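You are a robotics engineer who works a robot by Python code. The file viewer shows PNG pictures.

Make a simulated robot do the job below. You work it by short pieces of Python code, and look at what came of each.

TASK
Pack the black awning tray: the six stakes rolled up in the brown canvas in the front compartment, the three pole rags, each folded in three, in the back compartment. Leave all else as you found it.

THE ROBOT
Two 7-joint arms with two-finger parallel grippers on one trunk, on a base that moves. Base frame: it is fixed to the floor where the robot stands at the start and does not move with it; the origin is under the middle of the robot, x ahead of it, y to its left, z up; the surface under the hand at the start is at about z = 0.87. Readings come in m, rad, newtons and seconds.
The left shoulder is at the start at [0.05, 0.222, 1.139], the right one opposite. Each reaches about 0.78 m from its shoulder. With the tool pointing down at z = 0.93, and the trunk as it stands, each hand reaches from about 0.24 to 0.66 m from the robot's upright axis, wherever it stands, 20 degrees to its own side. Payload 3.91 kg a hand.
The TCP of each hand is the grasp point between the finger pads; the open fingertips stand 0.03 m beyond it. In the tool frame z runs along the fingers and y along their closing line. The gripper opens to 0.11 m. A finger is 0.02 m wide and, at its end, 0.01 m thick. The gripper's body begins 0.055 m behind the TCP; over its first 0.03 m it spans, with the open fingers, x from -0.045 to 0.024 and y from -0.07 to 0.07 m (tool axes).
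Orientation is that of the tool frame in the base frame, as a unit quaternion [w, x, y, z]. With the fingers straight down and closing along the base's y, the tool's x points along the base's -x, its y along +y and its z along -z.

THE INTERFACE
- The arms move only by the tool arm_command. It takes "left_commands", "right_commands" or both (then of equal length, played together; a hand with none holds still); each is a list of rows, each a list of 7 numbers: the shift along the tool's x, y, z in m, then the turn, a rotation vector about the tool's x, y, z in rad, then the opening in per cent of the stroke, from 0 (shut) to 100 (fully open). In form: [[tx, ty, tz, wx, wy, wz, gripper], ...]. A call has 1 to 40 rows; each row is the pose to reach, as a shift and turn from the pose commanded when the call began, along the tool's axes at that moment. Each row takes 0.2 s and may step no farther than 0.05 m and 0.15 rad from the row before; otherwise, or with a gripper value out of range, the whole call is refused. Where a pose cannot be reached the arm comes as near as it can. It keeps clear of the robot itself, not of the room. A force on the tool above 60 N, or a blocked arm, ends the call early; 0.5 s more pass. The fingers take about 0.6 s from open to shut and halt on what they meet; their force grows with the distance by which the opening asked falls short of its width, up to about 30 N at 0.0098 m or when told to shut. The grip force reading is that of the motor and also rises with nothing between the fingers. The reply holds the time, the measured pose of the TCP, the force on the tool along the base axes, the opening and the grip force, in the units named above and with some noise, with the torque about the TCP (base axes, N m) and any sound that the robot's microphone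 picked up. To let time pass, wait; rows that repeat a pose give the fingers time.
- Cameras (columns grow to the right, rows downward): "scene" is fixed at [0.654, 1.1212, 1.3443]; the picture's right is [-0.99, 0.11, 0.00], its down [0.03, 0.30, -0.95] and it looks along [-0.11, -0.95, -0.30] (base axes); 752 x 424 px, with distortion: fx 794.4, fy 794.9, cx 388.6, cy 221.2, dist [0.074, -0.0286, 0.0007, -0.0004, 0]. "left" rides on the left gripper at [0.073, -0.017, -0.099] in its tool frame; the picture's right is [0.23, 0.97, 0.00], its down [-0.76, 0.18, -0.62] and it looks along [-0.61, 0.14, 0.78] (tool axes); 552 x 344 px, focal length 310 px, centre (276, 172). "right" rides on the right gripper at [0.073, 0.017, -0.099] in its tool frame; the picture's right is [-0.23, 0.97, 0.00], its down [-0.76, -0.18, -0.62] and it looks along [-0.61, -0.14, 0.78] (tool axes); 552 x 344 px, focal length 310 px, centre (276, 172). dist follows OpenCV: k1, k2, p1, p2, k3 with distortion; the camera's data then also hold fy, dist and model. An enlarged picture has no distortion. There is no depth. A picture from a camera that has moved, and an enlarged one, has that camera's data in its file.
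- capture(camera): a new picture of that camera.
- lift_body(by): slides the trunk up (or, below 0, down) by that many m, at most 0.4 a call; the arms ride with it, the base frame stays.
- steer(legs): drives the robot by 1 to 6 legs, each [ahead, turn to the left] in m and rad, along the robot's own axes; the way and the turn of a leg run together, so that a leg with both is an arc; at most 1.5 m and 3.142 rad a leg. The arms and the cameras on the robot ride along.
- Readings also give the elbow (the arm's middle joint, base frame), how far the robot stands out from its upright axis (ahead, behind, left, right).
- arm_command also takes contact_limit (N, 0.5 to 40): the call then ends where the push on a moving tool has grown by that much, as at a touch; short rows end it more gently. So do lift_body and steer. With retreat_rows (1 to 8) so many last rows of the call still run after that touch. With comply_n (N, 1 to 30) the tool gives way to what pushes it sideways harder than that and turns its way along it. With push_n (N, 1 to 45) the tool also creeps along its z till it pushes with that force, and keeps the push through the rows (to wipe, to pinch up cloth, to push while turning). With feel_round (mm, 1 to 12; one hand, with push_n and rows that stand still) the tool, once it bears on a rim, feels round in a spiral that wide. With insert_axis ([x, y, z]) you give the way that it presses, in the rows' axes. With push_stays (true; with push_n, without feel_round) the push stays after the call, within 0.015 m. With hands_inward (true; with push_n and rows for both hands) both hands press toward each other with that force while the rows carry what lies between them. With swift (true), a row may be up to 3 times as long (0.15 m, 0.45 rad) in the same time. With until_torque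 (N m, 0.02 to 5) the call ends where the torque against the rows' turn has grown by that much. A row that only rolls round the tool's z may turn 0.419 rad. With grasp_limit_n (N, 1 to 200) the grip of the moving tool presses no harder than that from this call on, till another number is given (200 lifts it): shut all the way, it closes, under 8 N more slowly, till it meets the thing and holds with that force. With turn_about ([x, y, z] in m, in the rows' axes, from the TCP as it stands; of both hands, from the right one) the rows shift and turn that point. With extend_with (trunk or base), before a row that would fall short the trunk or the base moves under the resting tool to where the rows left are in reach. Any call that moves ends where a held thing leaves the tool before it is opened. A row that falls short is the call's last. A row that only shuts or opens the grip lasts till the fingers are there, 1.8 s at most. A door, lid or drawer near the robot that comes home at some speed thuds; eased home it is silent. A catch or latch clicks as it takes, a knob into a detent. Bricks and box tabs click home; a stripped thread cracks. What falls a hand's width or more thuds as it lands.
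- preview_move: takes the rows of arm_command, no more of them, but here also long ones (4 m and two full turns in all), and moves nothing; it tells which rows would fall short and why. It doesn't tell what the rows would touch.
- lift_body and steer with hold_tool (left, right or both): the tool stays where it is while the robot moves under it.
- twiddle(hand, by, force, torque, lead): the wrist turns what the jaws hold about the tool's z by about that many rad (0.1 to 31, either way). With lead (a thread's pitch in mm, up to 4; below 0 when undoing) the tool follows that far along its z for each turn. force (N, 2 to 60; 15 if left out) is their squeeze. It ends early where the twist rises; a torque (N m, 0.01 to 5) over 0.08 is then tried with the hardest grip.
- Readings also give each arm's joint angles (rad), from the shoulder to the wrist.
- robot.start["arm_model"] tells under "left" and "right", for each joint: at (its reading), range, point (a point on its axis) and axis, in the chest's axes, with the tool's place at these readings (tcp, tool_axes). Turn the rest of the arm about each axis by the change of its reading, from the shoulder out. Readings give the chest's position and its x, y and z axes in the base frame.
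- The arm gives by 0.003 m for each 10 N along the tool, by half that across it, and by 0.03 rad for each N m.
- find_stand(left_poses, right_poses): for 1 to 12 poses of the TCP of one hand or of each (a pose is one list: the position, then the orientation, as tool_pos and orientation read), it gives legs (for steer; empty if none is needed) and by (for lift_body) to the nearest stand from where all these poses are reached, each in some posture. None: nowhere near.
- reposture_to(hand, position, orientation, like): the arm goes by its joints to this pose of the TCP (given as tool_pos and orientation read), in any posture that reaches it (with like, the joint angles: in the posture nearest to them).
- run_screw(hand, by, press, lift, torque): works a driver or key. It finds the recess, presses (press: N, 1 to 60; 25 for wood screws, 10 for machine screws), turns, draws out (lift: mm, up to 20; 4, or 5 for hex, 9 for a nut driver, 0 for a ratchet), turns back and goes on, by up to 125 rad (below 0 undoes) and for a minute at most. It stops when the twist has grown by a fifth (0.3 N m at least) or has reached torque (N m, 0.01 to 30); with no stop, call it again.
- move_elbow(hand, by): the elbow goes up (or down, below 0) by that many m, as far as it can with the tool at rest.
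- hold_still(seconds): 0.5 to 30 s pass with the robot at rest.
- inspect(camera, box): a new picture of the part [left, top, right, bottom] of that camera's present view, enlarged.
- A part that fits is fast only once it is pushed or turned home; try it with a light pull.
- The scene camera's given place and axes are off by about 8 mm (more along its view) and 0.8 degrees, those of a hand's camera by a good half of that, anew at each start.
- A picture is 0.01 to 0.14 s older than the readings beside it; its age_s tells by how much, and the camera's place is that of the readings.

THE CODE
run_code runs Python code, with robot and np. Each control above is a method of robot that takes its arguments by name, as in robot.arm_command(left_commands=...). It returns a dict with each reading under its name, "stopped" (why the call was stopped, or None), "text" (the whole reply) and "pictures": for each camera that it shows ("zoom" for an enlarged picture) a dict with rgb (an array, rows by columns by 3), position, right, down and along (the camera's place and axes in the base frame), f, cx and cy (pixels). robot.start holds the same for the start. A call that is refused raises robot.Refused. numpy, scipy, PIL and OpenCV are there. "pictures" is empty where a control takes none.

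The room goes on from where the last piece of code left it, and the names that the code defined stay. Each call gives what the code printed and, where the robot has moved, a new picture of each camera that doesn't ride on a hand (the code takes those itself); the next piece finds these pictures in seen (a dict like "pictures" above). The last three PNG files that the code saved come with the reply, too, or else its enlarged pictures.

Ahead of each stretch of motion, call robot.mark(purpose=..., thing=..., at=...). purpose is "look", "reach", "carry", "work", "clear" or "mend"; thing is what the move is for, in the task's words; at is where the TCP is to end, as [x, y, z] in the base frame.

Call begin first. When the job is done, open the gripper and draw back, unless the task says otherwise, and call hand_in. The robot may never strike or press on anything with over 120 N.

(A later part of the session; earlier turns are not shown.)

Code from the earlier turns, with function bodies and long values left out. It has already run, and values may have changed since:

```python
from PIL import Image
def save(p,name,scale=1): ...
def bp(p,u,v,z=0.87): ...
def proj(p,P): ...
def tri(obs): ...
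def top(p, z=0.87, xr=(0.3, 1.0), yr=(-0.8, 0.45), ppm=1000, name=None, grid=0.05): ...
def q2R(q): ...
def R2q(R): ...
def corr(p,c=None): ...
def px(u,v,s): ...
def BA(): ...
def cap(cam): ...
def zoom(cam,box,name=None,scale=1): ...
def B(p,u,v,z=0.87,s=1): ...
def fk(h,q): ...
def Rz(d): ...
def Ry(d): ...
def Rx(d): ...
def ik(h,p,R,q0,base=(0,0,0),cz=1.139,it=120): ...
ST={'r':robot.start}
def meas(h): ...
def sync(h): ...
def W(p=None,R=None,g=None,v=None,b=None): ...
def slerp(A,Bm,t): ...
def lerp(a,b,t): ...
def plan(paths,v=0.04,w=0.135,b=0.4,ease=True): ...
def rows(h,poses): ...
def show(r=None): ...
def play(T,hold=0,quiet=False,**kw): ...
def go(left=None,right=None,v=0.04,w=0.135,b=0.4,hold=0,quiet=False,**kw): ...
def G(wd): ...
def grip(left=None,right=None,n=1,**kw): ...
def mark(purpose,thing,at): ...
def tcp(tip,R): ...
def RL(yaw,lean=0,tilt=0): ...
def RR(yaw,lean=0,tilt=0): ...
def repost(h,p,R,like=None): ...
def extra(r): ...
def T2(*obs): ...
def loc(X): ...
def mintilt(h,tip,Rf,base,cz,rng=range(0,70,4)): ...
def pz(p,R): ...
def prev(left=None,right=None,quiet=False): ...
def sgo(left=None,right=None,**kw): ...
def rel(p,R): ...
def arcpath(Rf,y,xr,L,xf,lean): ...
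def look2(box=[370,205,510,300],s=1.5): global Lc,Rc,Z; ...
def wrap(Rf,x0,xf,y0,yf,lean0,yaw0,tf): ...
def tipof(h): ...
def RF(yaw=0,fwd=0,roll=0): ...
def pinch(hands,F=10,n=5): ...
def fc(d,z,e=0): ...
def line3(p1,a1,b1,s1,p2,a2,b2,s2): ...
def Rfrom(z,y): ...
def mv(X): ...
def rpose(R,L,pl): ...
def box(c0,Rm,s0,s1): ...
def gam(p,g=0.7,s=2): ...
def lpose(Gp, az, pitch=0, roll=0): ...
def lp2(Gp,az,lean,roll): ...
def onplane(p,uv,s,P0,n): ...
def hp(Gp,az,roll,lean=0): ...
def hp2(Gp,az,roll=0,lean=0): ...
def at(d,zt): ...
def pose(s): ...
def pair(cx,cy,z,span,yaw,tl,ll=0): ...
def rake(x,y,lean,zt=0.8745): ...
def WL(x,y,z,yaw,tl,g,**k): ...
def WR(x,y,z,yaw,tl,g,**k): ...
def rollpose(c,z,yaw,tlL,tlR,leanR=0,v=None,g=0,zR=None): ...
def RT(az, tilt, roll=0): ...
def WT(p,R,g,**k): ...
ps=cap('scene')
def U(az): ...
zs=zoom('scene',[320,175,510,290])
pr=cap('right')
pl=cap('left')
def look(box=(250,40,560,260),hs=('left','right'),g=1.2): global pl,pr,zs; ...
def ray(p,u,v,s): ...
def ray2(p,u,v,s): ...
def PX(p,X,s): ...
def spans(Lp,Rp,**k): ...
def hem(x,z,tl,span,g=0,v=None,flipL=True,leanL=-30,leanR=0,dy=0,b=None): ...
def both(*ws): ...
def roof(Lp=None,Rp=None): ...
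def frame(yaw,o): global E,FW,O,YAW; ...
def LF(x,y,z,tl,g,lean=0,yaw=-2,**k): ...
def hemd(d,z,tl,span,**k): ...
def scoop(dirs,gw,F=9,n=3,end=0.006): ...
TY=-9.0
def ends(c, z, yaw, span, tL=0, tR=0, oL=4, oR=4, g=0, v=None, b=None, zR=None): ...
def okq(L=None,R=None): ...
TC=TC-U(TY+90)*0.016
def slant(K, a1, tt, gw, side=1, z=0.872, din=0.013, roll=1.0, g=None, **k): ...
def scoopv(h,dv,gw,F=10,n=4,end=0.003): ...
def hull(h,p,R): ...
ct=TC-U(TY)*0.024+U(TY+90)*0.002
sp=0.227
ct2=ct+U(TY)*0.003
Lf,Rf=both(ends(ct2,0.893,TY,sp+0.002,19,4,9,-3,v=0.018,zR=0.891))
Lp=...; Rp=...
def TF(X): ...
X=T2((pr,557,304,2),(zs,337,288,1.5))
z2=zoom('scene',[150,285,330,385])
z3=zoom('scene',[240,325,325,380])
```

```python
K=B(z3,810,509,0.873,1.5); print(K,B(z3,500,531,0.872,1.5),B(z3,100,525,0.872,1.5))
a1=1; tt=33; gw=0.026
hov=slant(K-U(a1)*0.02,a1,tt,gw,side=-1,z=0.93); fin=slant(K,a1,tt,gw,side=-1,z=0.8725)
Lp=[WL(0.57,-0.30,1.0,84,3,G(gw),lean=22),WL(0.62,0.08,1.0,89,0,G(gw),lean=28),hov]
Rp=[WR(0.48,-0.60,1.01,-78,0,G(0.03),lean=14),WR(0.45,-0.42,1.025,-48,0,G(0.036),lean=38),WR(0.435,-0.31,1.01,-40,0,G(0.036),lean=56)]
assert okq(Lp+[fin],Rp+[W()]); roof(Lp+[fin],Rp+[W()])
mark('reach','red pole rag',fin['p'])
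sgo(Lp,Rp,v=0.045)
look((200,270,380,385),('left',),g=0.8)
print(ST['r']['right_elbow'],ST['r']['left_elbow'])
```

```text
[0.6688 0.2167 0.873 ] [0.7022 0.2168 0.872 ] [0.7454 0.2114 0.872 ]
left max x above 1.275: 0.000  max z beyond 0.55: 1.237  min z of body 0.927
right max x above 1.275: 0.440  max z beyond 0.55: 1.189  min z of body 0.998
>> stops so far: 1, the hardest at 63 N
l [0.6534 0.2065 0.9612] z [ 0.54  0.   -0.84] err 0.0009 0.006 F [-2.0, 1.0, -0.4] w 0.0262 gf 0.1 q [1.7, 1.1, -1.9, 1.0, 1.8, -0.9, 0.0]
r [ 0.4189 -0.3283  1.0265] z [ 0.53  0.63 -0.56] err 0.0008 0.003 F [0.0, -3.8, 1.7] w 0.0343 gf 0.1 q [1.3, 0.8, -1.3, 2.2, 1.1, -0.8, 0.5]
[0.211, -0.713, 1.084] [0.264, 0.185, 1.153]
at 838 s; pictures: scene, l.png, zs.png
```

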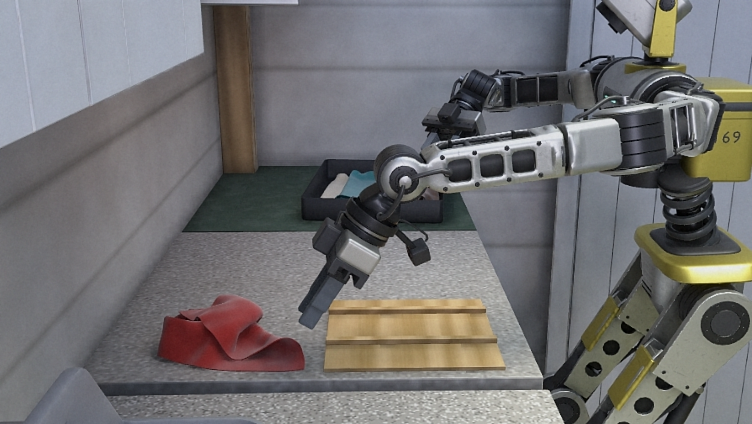

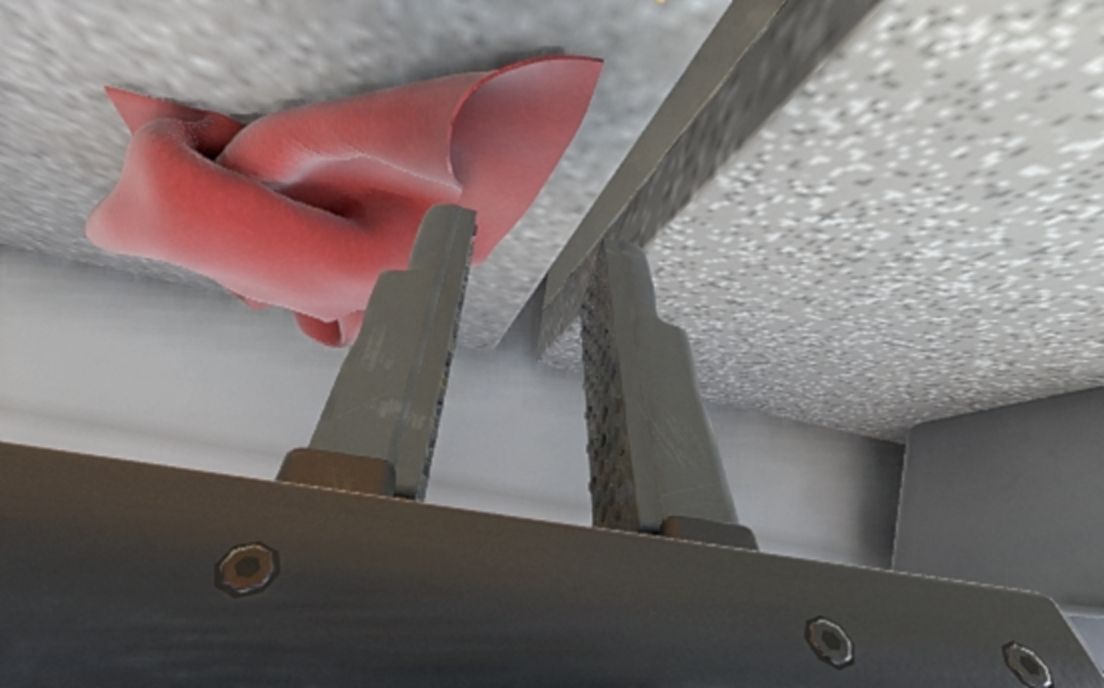

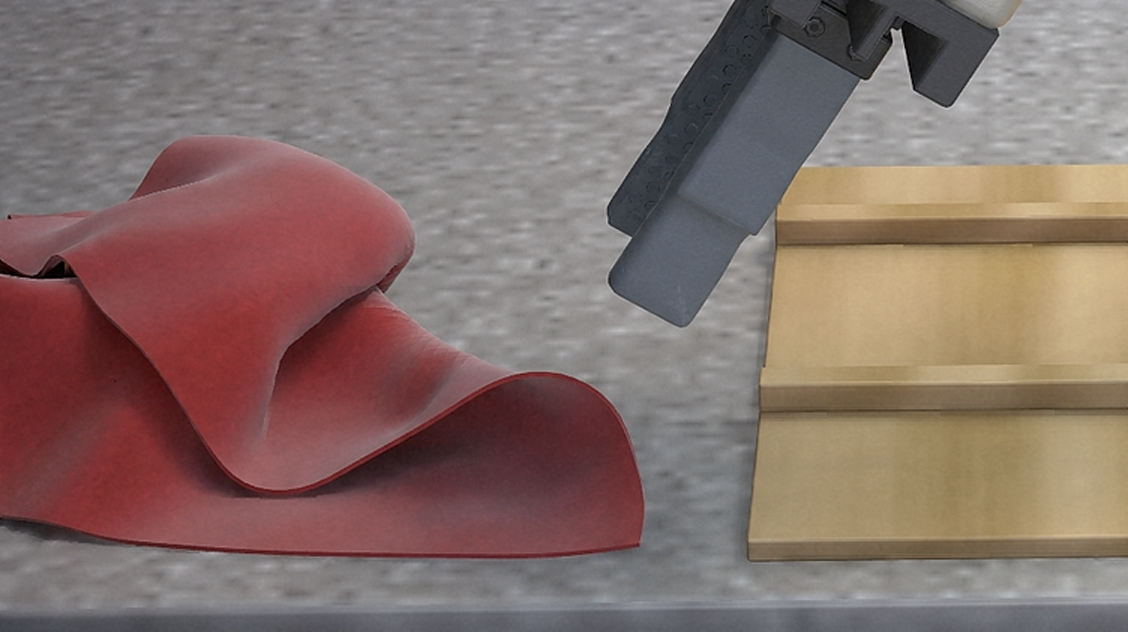

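```python
X=T2((pl,603,60,2),(zs,640,544,1.5)); print('K',X)
print('hem1',B(pl,585,115,0.872,2),B(pl,545,185,0.872,2),'hem2',B(pl,555,56,0.872,2),B(pl,520,63,0.874,2))
for q in ((495,72),(468,95),(452,125)):
    o,d=ray2(pl,*q,2); best=[]
    for s in ((643,490),(632,440),(612,400),(585,380),(550,373),(510,378)):
        Y,res=T2((pl,*q,2),(zs,*s,1.5)); best.append((res[0],s,Y))
    print(q,min(best,key=lambda t:t[0]))
# neighbouring counter's edge: two planes
def plane(p,a,b,s):
    o,d1=ray2(p,*a,s); _,d2=ray2(p,*b,s); n=np.cross(d1,d2); return n/np.linalg.norm(n),o
n1,o1=plane(pl,(880,0),(648,245),2); n2,o2=plane(ps,(300,790),(1000,780),2)
for x in (0.6,0.7):
    print(x,np.linalg.solve(np.array([n1[1:],n2[1:]]),[n1@o1-n1[0]*x,n2@o2-n2[0]*x]))
print('our edge',B(pl,730,0,0.87,2),B(pl,500,345,0.87,2))
```

```text
K (array([0.6697, 0.2167, 0.8742]), array([0.0012, 0.0012]))
hem1 [0.6959 0.218  0.872 ] [0.7368 0.2142 0.872 ] hem2 [0.6767 0.2044 0.872 ] [0.6803 0.1957 0.874 ]
(495, 72) (np.float64(0.0007), (632, 440), array([0.6708, 0.1901, 0.8867]))
(468, 95) (np.float64(0.0003), (612, 400), array([0.6747, 0.1844, 0.8935]))
(452, 125) (np.float64(0.0001), (585, 380), array([0.6811, 0.1819, 0.8981]))
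0.6 [0.27308435 0.87047139]
0.7 [0.26703681 0.87094281]
our edge [0.6476 0.2401 0.87  ] [0.9312 0.224  0.87  ]
at 838 s; pictures: none, as the robot has not moved
```

```python
K=np.array([0.670,0.2172,0.872]); a1=1
sgo([slant(K+[-0.003,0.007,0],a1,tt,gw,side=-1,z=0.893,din=0.012,v=0.025),slant(K,a1,tt,gw,side=-1,z=0.8725,din=0.012,v=0.015)])
look((230,300,350,385),('left',),g=0.8)
```

```text
>> stops so far: 1, the hardest at 63 N
l [0.6738 0.2077 0.904 ] z [ 0.54  0.   -0.84] err 0.0010 0.008 F [-2.7, 2.1, 3.5] w 0.0262 gf 0.1 q [1.5, 0.9, -1.9, 0.7, 1.9, -0.8, -0.1]
r [ 0.4192 -0.3289  1.0264] z [ 0.53  0.63 -0.56] err 0.0004 0.003 F [-0.4, -3.5, 2.0] w 0.0343 gf 0.0 q [1.3, 0.8, -1.3, 2.2, 1.1, -0.8, 0.5]
at 840 s; pictures: scene, l.png, zs.png
```

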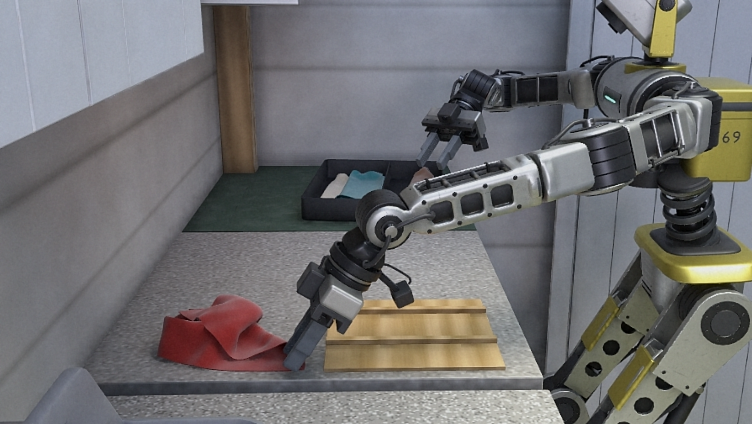

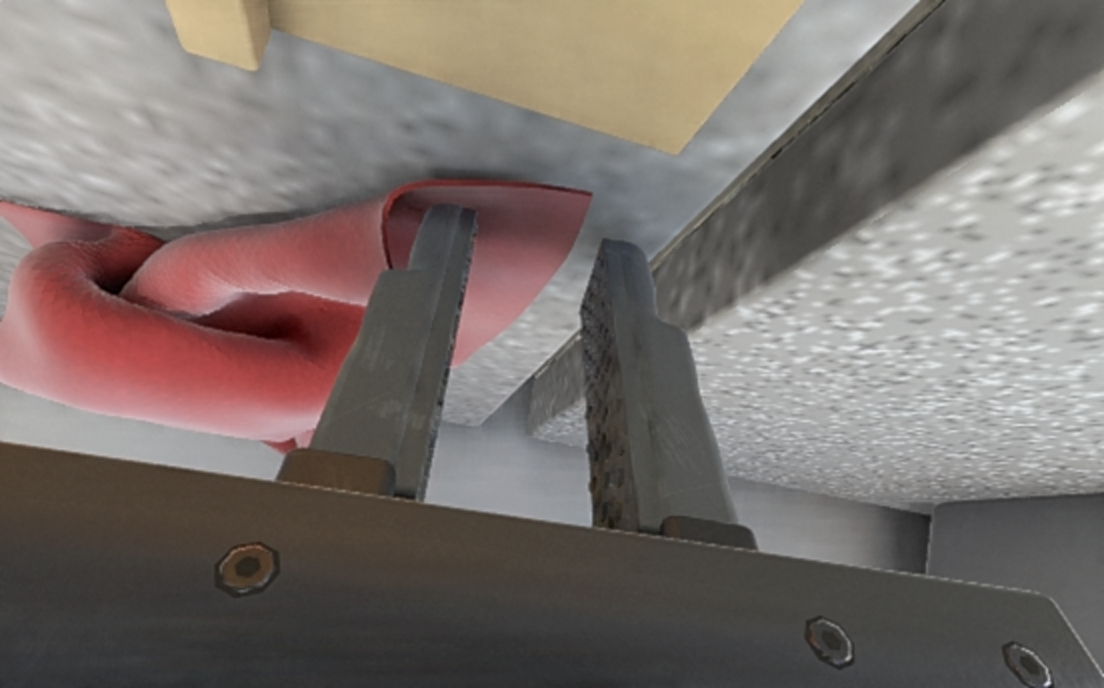

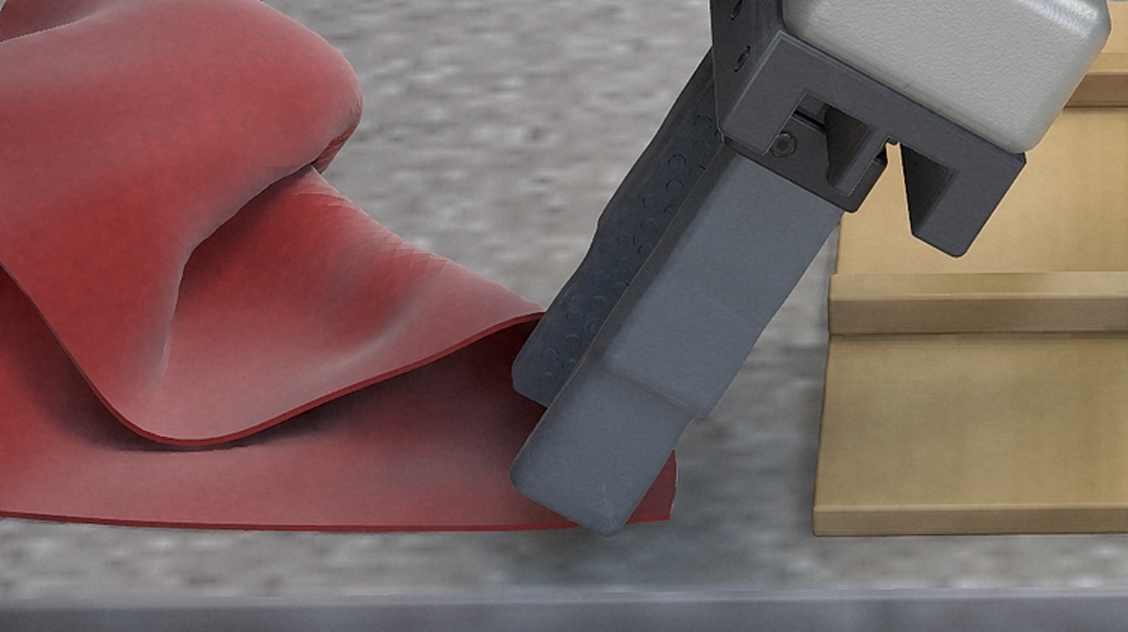

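```python
scoopv('left',U(a1-90),gw)
look((230,300,350,385),('left',),g=0.8)
```

```text
>> stops so far: 1, the hardest at 63 N
l [0.6742 0.1975 0.9013] z [ 0.55  0.   -0.83] err 0.0000 0.000 F [-3.9, 3.8, 10.3] w 0.0035 gf 4.5 q [1.5, 0.9, -1.9, 0.8, 1.8, -0.8, -0.1]
r [ 0.4185 -0.3292  1.0266] z [ 0.53  0.63 -0.56] err 0.0006 0.003 F [-0.3, -3.6, 1.7] w 0.0343 gf 0.2 q [1.3, 0.8, -1.3, 2.2, 1.1, -0.8, 0.5]
at 842 s; pictures: scene, l.png, zs.png
```

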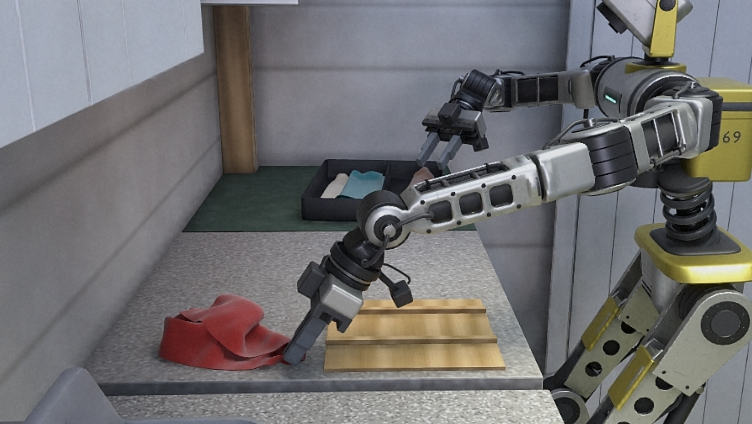

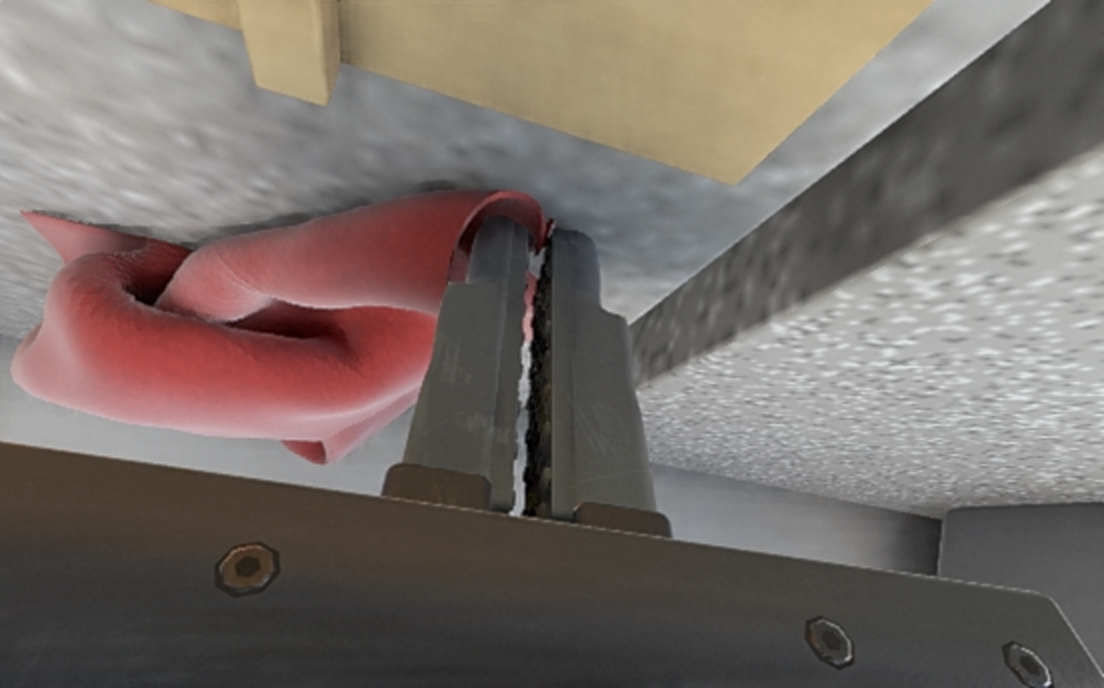

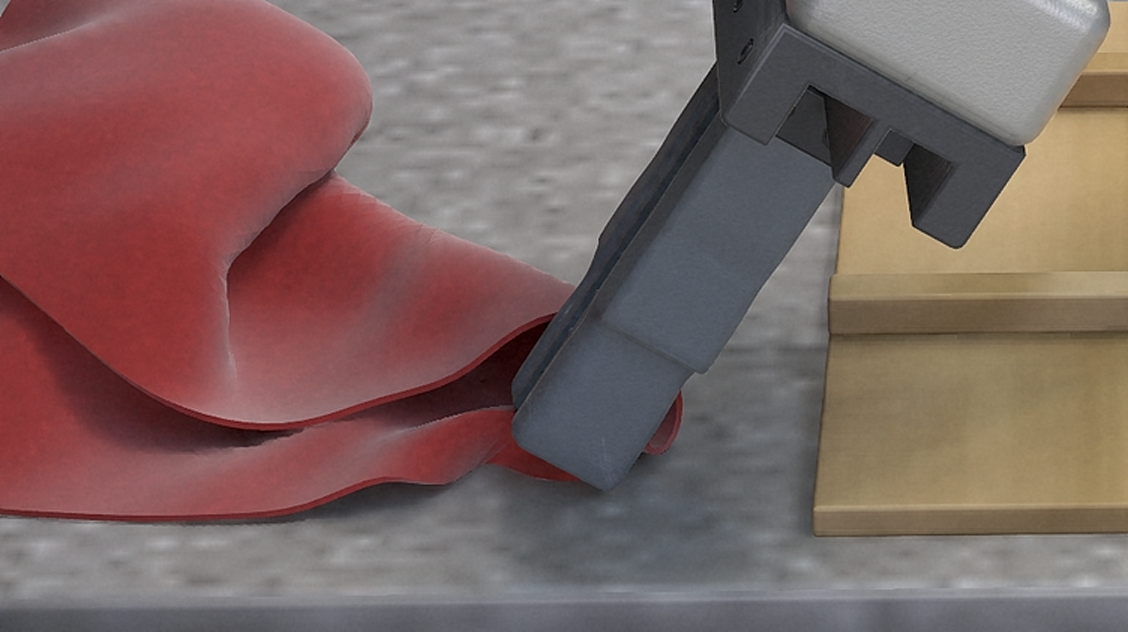

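```python
Lp=[WL(0.695,0.19,0.92,91,0,0,lean=35,v=0.025),WL(0.71,0.06,1.01,86,0,0,lean=42),WL(0.68,-0.13,1.05,80,0,0,lean=44),WL(0.54,-0.15,1.15,80,0,0,lean=32),WL(0.53,-0.145,1.205,80,0,0,lean=28)]
roof(Lp,None)
mark('carry','red pole rag',Lp[-1]['p'])
sgo(Lp,None,v=0.035)
sync('left')
look((230,40,530,300),g=0.8)
```

```text
left max x above 1.275: 0.543  max z beyond 0.55: 1.261  min z of body 0.935
>> stops so far: 1, the hardest at 63 N
l [ 0.5154 -0.1422  1.2274] z [ 0.45 -0.09 -0.89] err 0.0042 0.016 F [-1.6, 2.4, -0.4] w 0.0018 gf 29.4 q [2.3, 0.7, -1.7, 1.5, 1.8, -1.5, 0.8]
r [ 0.4192 -0.3287  1.0267] z [ 0.53  0.64 -0.56] err 0.0004 0.004 F [0.6, -1.2, 1.9] w 0.0343 gf 0.0 q [1.3, 0.8, -1.3, 2.2, 1.1, -0.9, 0.5]
at 849 s; pictures: scene, l.png, r.png, zs.png
```

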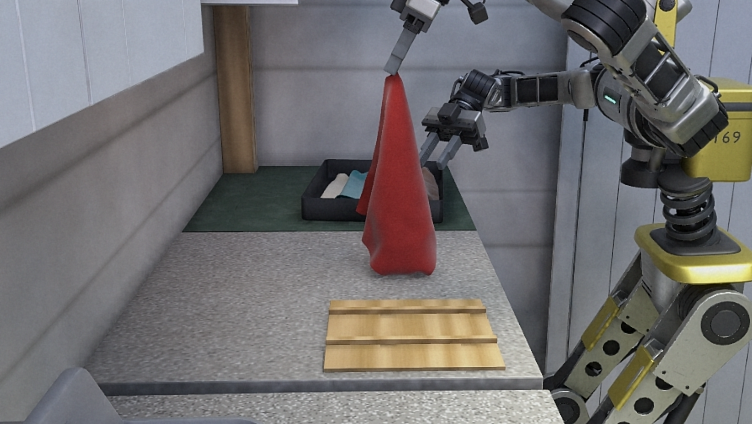

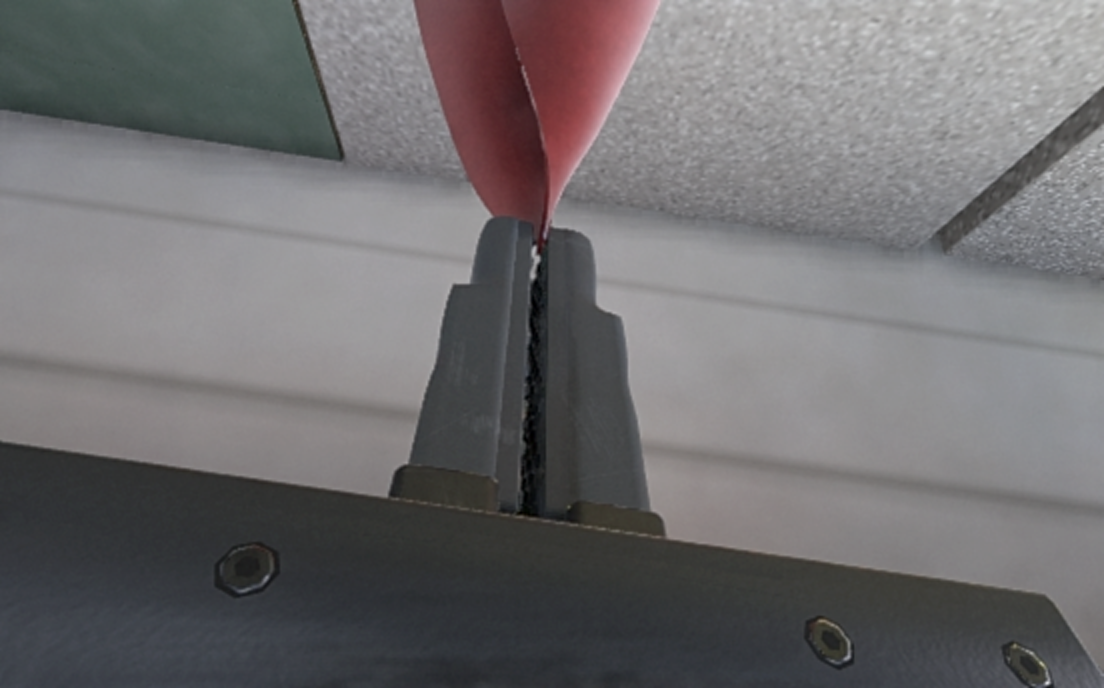

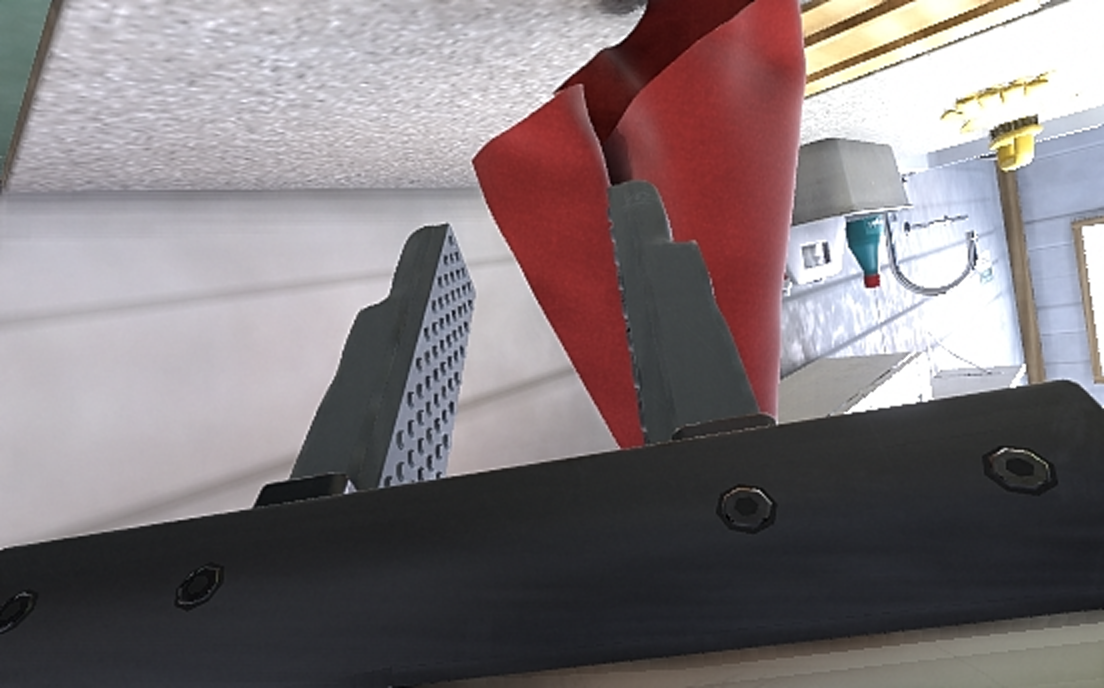

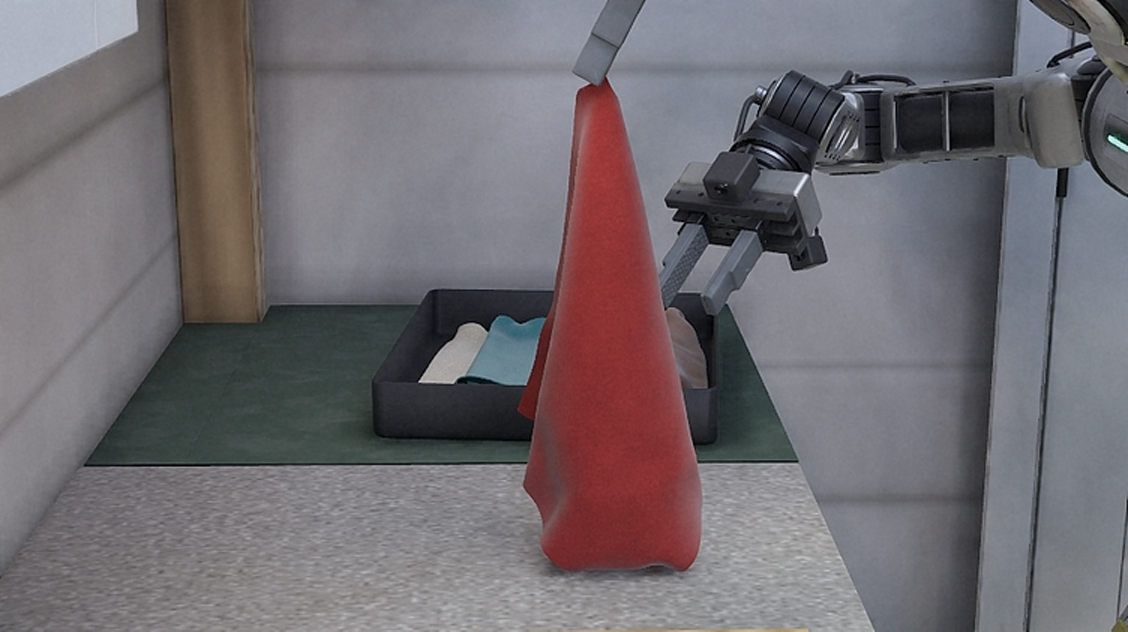

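```python
X=T2((zs,518,409,1.5),(pr,472,160,2)); print(X,np.linalg.norm(X[0]-tipof('left')))
o,d=ray2(pr,582,85,2)
for t in (0.24,0.26,0.28,0.30,0.32): P=o+t*d; print('fold',np.round(P,3),PX(zs,P,1.5),round(np.linalg.norm(P-tipof('left')),3))
z3=zoom('right',[220,0,420,125]); Image.fromarray(gam(z3,0.7,2)).save('z3.png')
z2=zoom('scene',[335,170,465,285]); Image.fromarray(gam(z2,0.8,1.5)).save('z2.png')
z4=zoom('left',[180,0,360,150]); Image.fromarray(gam(z4,0.8,2)).save('z4.png')
```

```text
(array([ 0.5681, -0.2214,  0.9503]), array([0.0006, 0.0006])) 0.26478174966702556
fold [ 0.482 -0.233  0.949] [635. 404.] 0.271
fold [ 0.494 -0.218  0.943] [620. 418.] 0.27
fold [ 0.507 -0.204  0.937] [605. 433.] 0.271
fold [ 0.519 -0.19   0.931] [590. 447.] 0.274
fold [ 0.532 -0.175  0.924] [574. 462.] 0.278
at 851 s; pictures: z3.png, z2.png, z4.png
```

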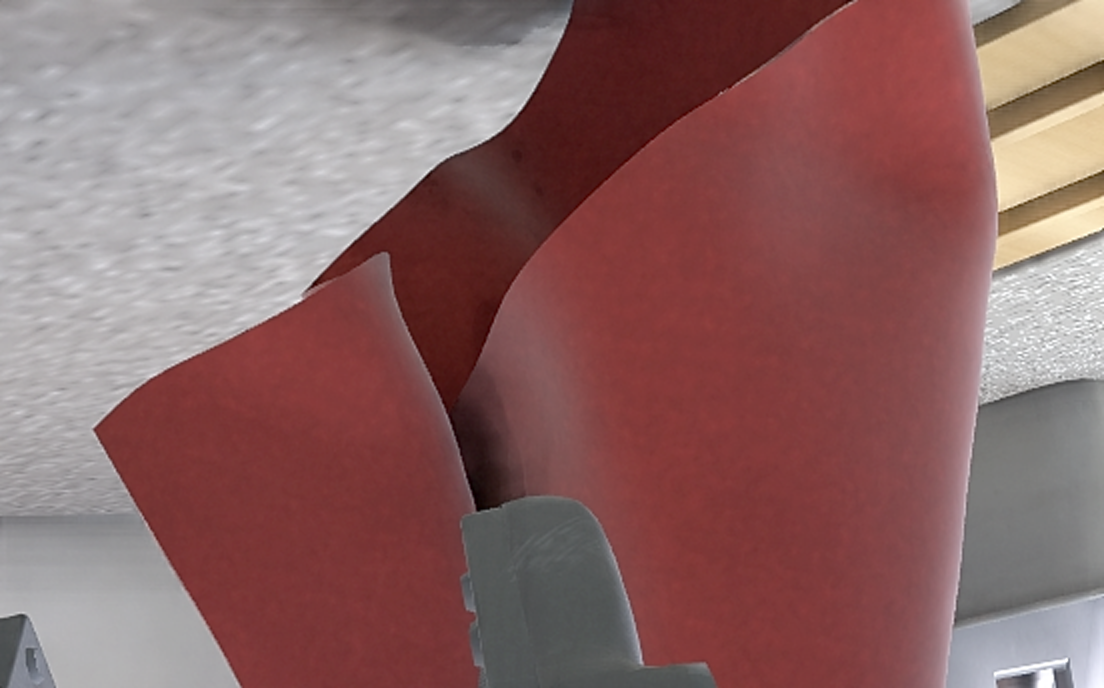

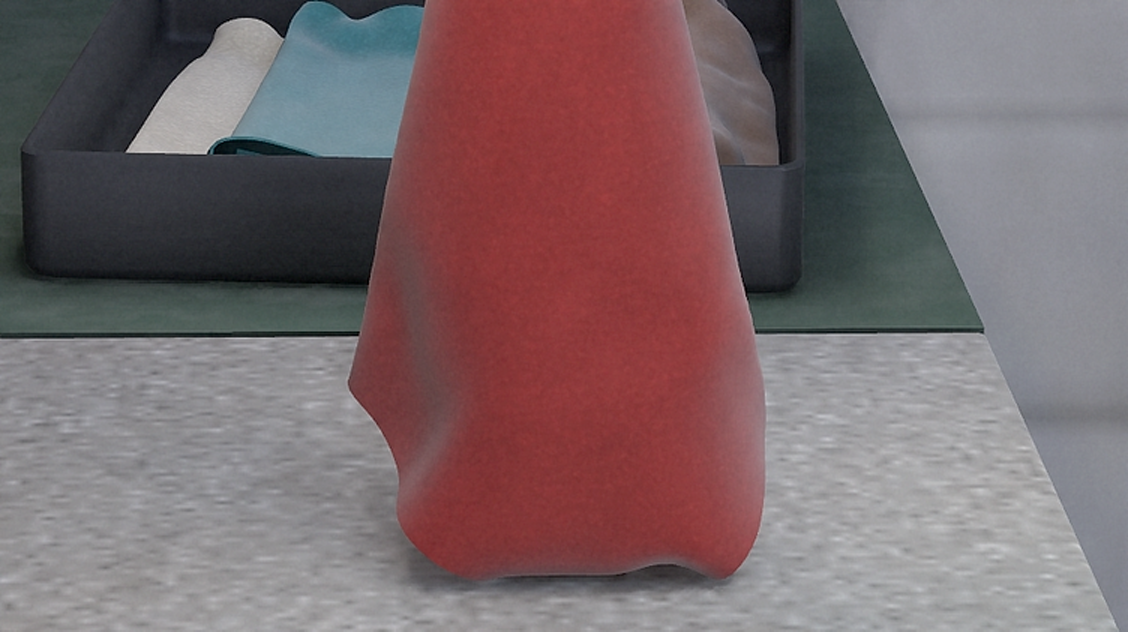

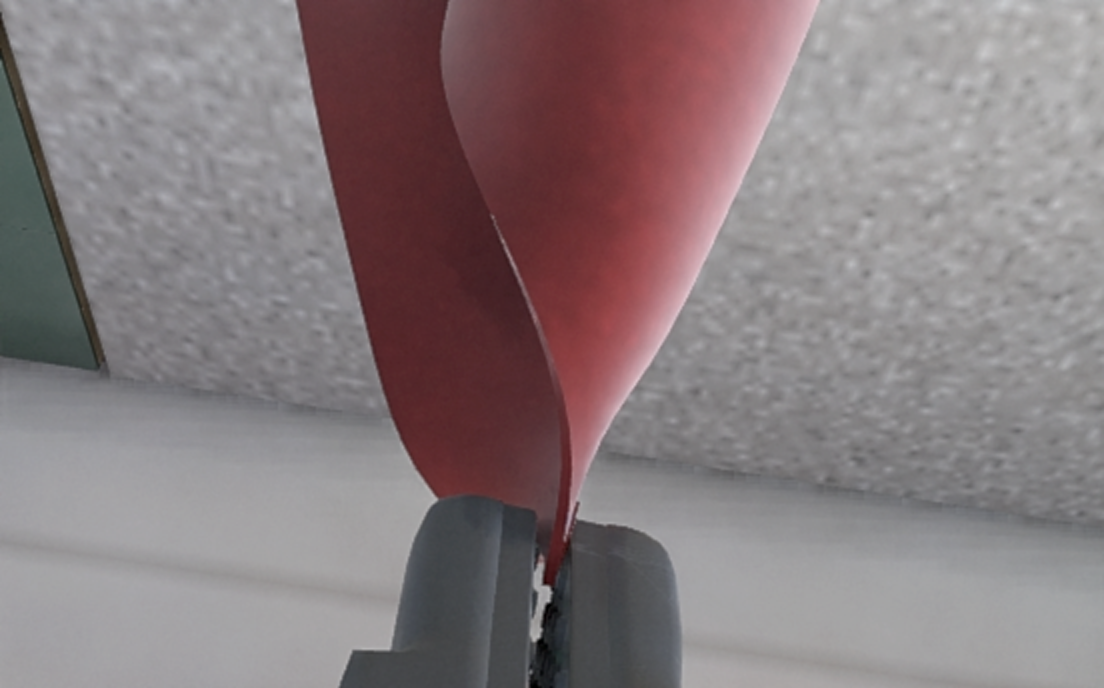

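```python
Lp=[WL(0.52,-0.135,1.198,42,-20,0,lean=19),WL(0.512,-0.12,1.195,-5,-26,0,lean=-2)]
Rp=[WR(0.44,-0.315,1.0,-25,0,G(0.036),lean=58),WR(0.44,-0.30,0.99,-12,0,G(0.036),lean=60)]
roof(Lp,Rp)
mark('reach','red pole rag, second corner',tcp([0.455,-0.17,0.955],RR(-10,68)))
sgo(Lp,Rp,w=0.11)
look((280,60,530,300),g=0.8)
print(ST['r']['right_elbow'])
```

```text
left max x above 1.275: 0.556  max z beyond 0.55: 1.311  min z of body 1.239
right max x above 1.275: 0.000  max z beyond 0.55: 0.000  min z of body 0.968
>> stops so far: 1, the hardest at 63 N
l [ 0.5    -0.1199  1.2223] z [ 0.44  0.   -0.9 ] err 0.0012 0.007 F [-1.1, 1.2, -1.6] w 0.0018 gf 30.3 q [2.3, 0.7, -1.7, 1.6, 1.8, -1.7, -0.6]
r [ 0.4343 -0.3251  1.0049] z [ 0.18  0.85 -0.5 ] err 0.0004 0.003 F [-1.7, -2.4, 1.8] w 0.0343 gf 0.2 q [1.2, 0.8, -1.2, 1.9, 1.9, -0.8, -0.6]
[0.214, -0.703, 1.059]
at 856 s; pictures: scene, l.png, r.png, zs.png
```

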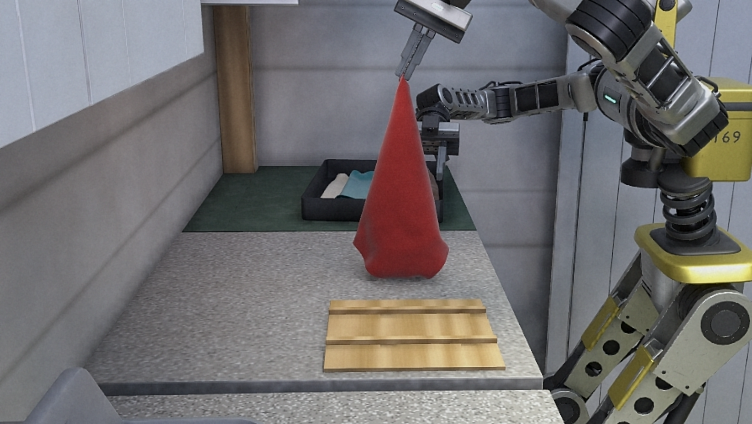

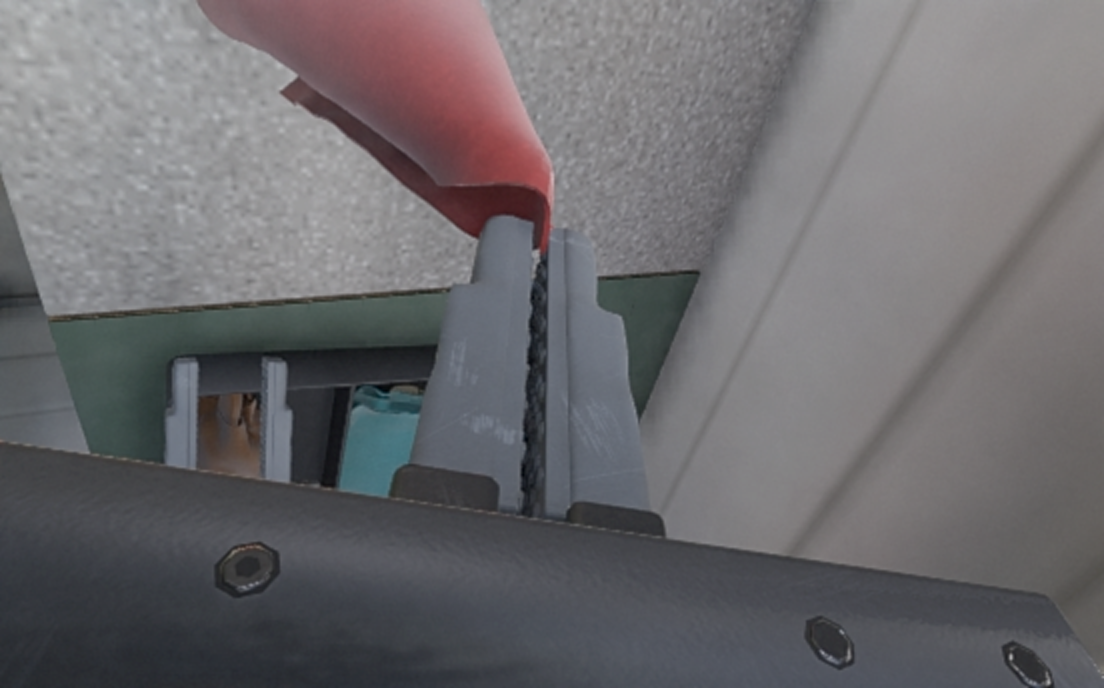

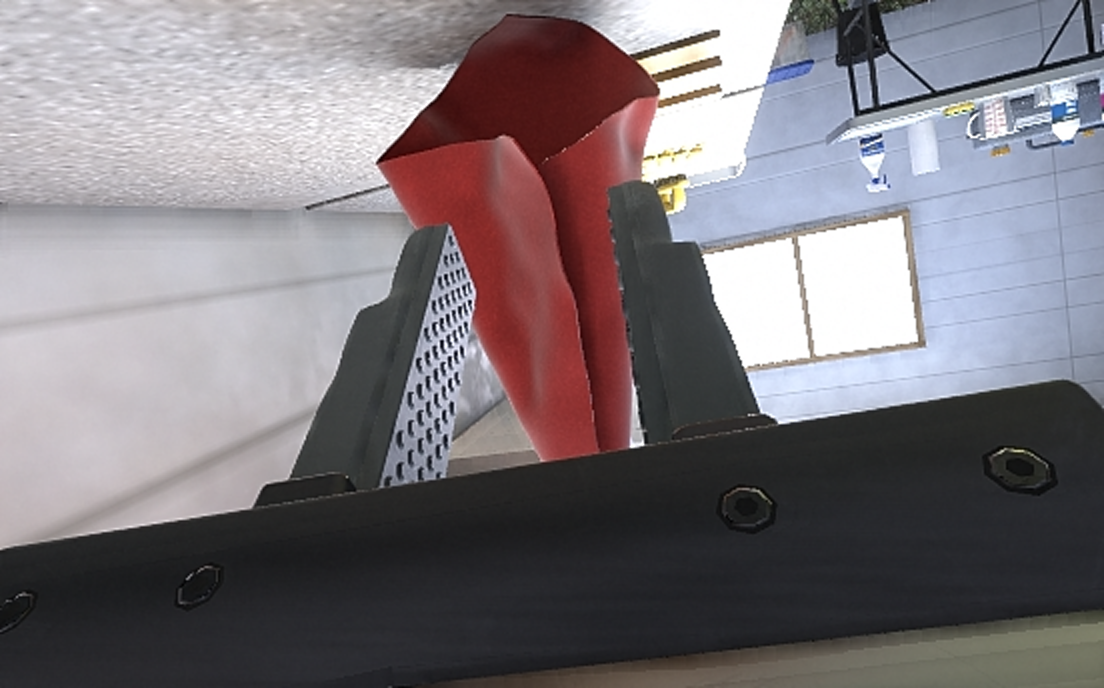

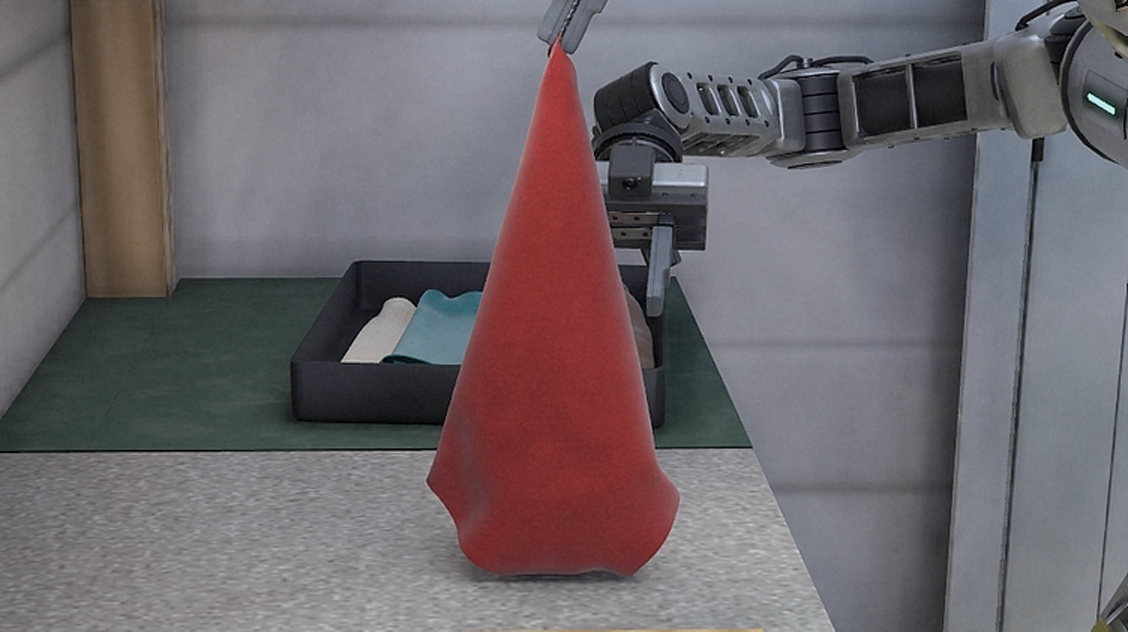

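```python
z3=zoom('right',[170,20,350,150]); Image.fromarray(gam(z3,0.7,2)).save('z3.png')
z4=zoom('left',[110,0,270,110]); Image.fromarray(gam(z4,0.8,2)).save('z4.png')
X=T2((pl,280,92,2),(pr,503,135,2)); print(X,np.linalg.norm(X[0]-tipof('left')))
print('far fold',T2((zs,427,483,1.5),(pr,377,162,2)),'near fold',T2((zs,680,497,1.5),(pr,658,95,2)))
```

```text
(array([ 0.4918, -0.1696,  0.9365]), array([0.0022, 0.0022])) 0.2639894884270966
far fold (array([ 0.5892, -0.1217,  0.9211]), array([0.0009, 0.0009])) near fold (array([ 0.4359, -0.0825,  0.92  ]), array([0.0005, 0.0005]))
at 856 s; pictures: z3.png, z4.png
```

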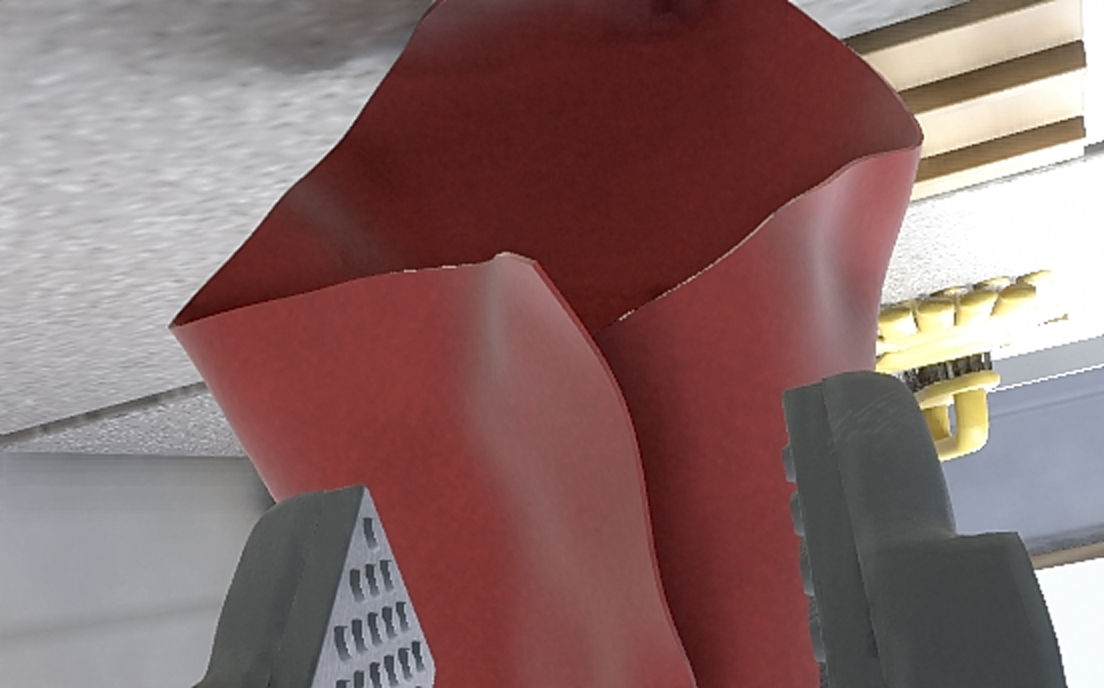

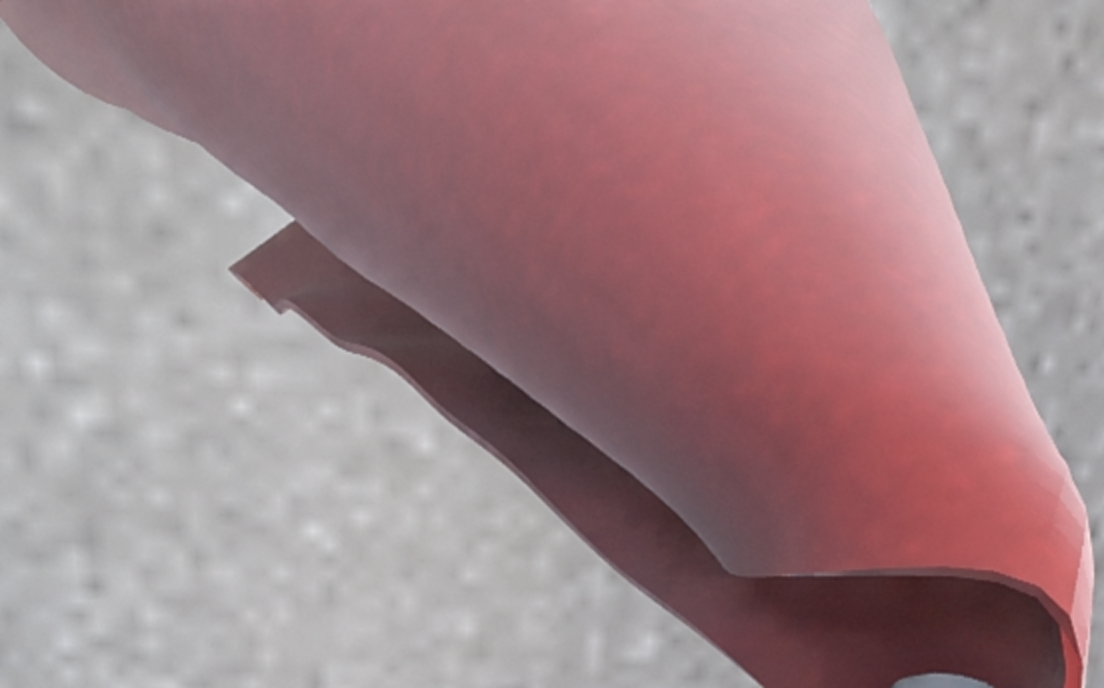

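```python
X=T2((z4,230,268,2),(z3,535,263,2)); print(X)
for q in ((500,254),(450,266),(400,271),(330,288)):
    print(q,T2((z4,295,222,2),(z3,*q,2)))
for q in ((600,345),(635,430),(650,540),(690,680)):
    best=min(((T2((z4,*s,2),(z3,*q,2))[1][0],s,T2((z4,*s,2),(z3,*q,2))[0]) for s in ((262,298),(280,313),(290,303),(340,345),(380,357),(450,420),(520,475),(620,570))),key=lambda t:t[0]); print(q,best)
for q in ((620,320),(700,270),(770,215)):
    o,d=ray2(z3,*q,2)
    for t in (0.33,0.36,0.39): P=o+t*d; print(q,np.round(P,3),round(np.linalg.norm(P-tipof('left')),3))
```

```text
(array([ 0.4898, -0.1655,  0.939 ]), array([0.0012, 0.0012]))
(500, 254) (array([ 0.4999, -0.1586,  0.9347]), array([0.0003, 0.0003]))
(450, 266) (array([ 0.5041, -0.1605,  0.9341]), array([0.0041, 0.0041]))
(400, 271) (array([ 0.5081, -0.1629,  0.9325]), array([0.0082, 0.0082]))
(330, 288) (array([ 0.5136, -0.1662,  0.9319]), array([0.0142, 0.0142]))
(600, 345) (np.float64(0.004), (262, 298), array([ 0.4875, -0.1631,  0.955 ]))
(635, 430) (np.float64(0.004), (262, 298), array([ 0.4859, -0.1583,  0.9696]))
(650, 540) (np.float64(0.0015), (262, 298), array([ 0.4862, -0.153 ,  0.9879]))
(690, 680) (np.float64(0.0002), (262, 298), array([ 0.4849, -0.1449,  1.0138]))
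(620, 320) [ 0.492 -0.122  0.945] 0.251
(620, 320) [ 0.501 -0.094  0.94 ] 0.256
(620, 320) [ 0.51  -0.065  0.936] 0.265
(700, 270) [ 0.476 -0.118  0.939] 0.259
(700, 270) [ 0.483 -0.089  0.934] 0.264
(700, 270) [ 0.491 -0.061  0.929] 0.273
(770, 215) [ 0.461 -0.116  0.932] 0.268
(770, 215) [ 0.467 -0.087  0.926] 0.274
(770, 215) [ 0.474 -0.058  0.921] 0.284
at 856 s; pictures: none, as the robot has not moved
```

```python
Dp=X[0]; az=28
pre=Dp-U(az)*0.022+[0,0,0.012]
Rp=[WR(0.435,-0.235,0.978,-42,0,G(0.036),lean=64),WR(*pre,az-90,0,G(0.034),lean=68)]
roof(None,Rp)
sgo(None,Rp)
look((330,160,500,290),g=0.8)
print(ST['r']['right_elbow'])
```

```text
right max x above 1.275: 0.000  max z beyond 0.55: 0.000  min z of body 0.908
>> stops so far: 1, the hardest at 63 N
l [ 0.4996 -0.1199  1.2218] z [ 0.44  0.   -0.9 ] err 0.0008 0.008 F [-1.1, 1.9, -0.7] w 0.0018 gf 29.7 q [2.3, 0.7, -1.7, 1.6, 1.7, -1.7, -0.6]
r [ 0.4458 -0.1875  0.9619] z [ 0.82  0.43 -0.38] err 0.0014 0.007 F [0.0, -3.7, 2.8] w 0.0343 gf 0.1 q [0.9, 0.2, -1.3, 2.0, -0.0, -1.2, 1.0]
[0.253, -0.545, 0.955]
at 858 s; pictures: scene, l.png, r.png, zs.png
```

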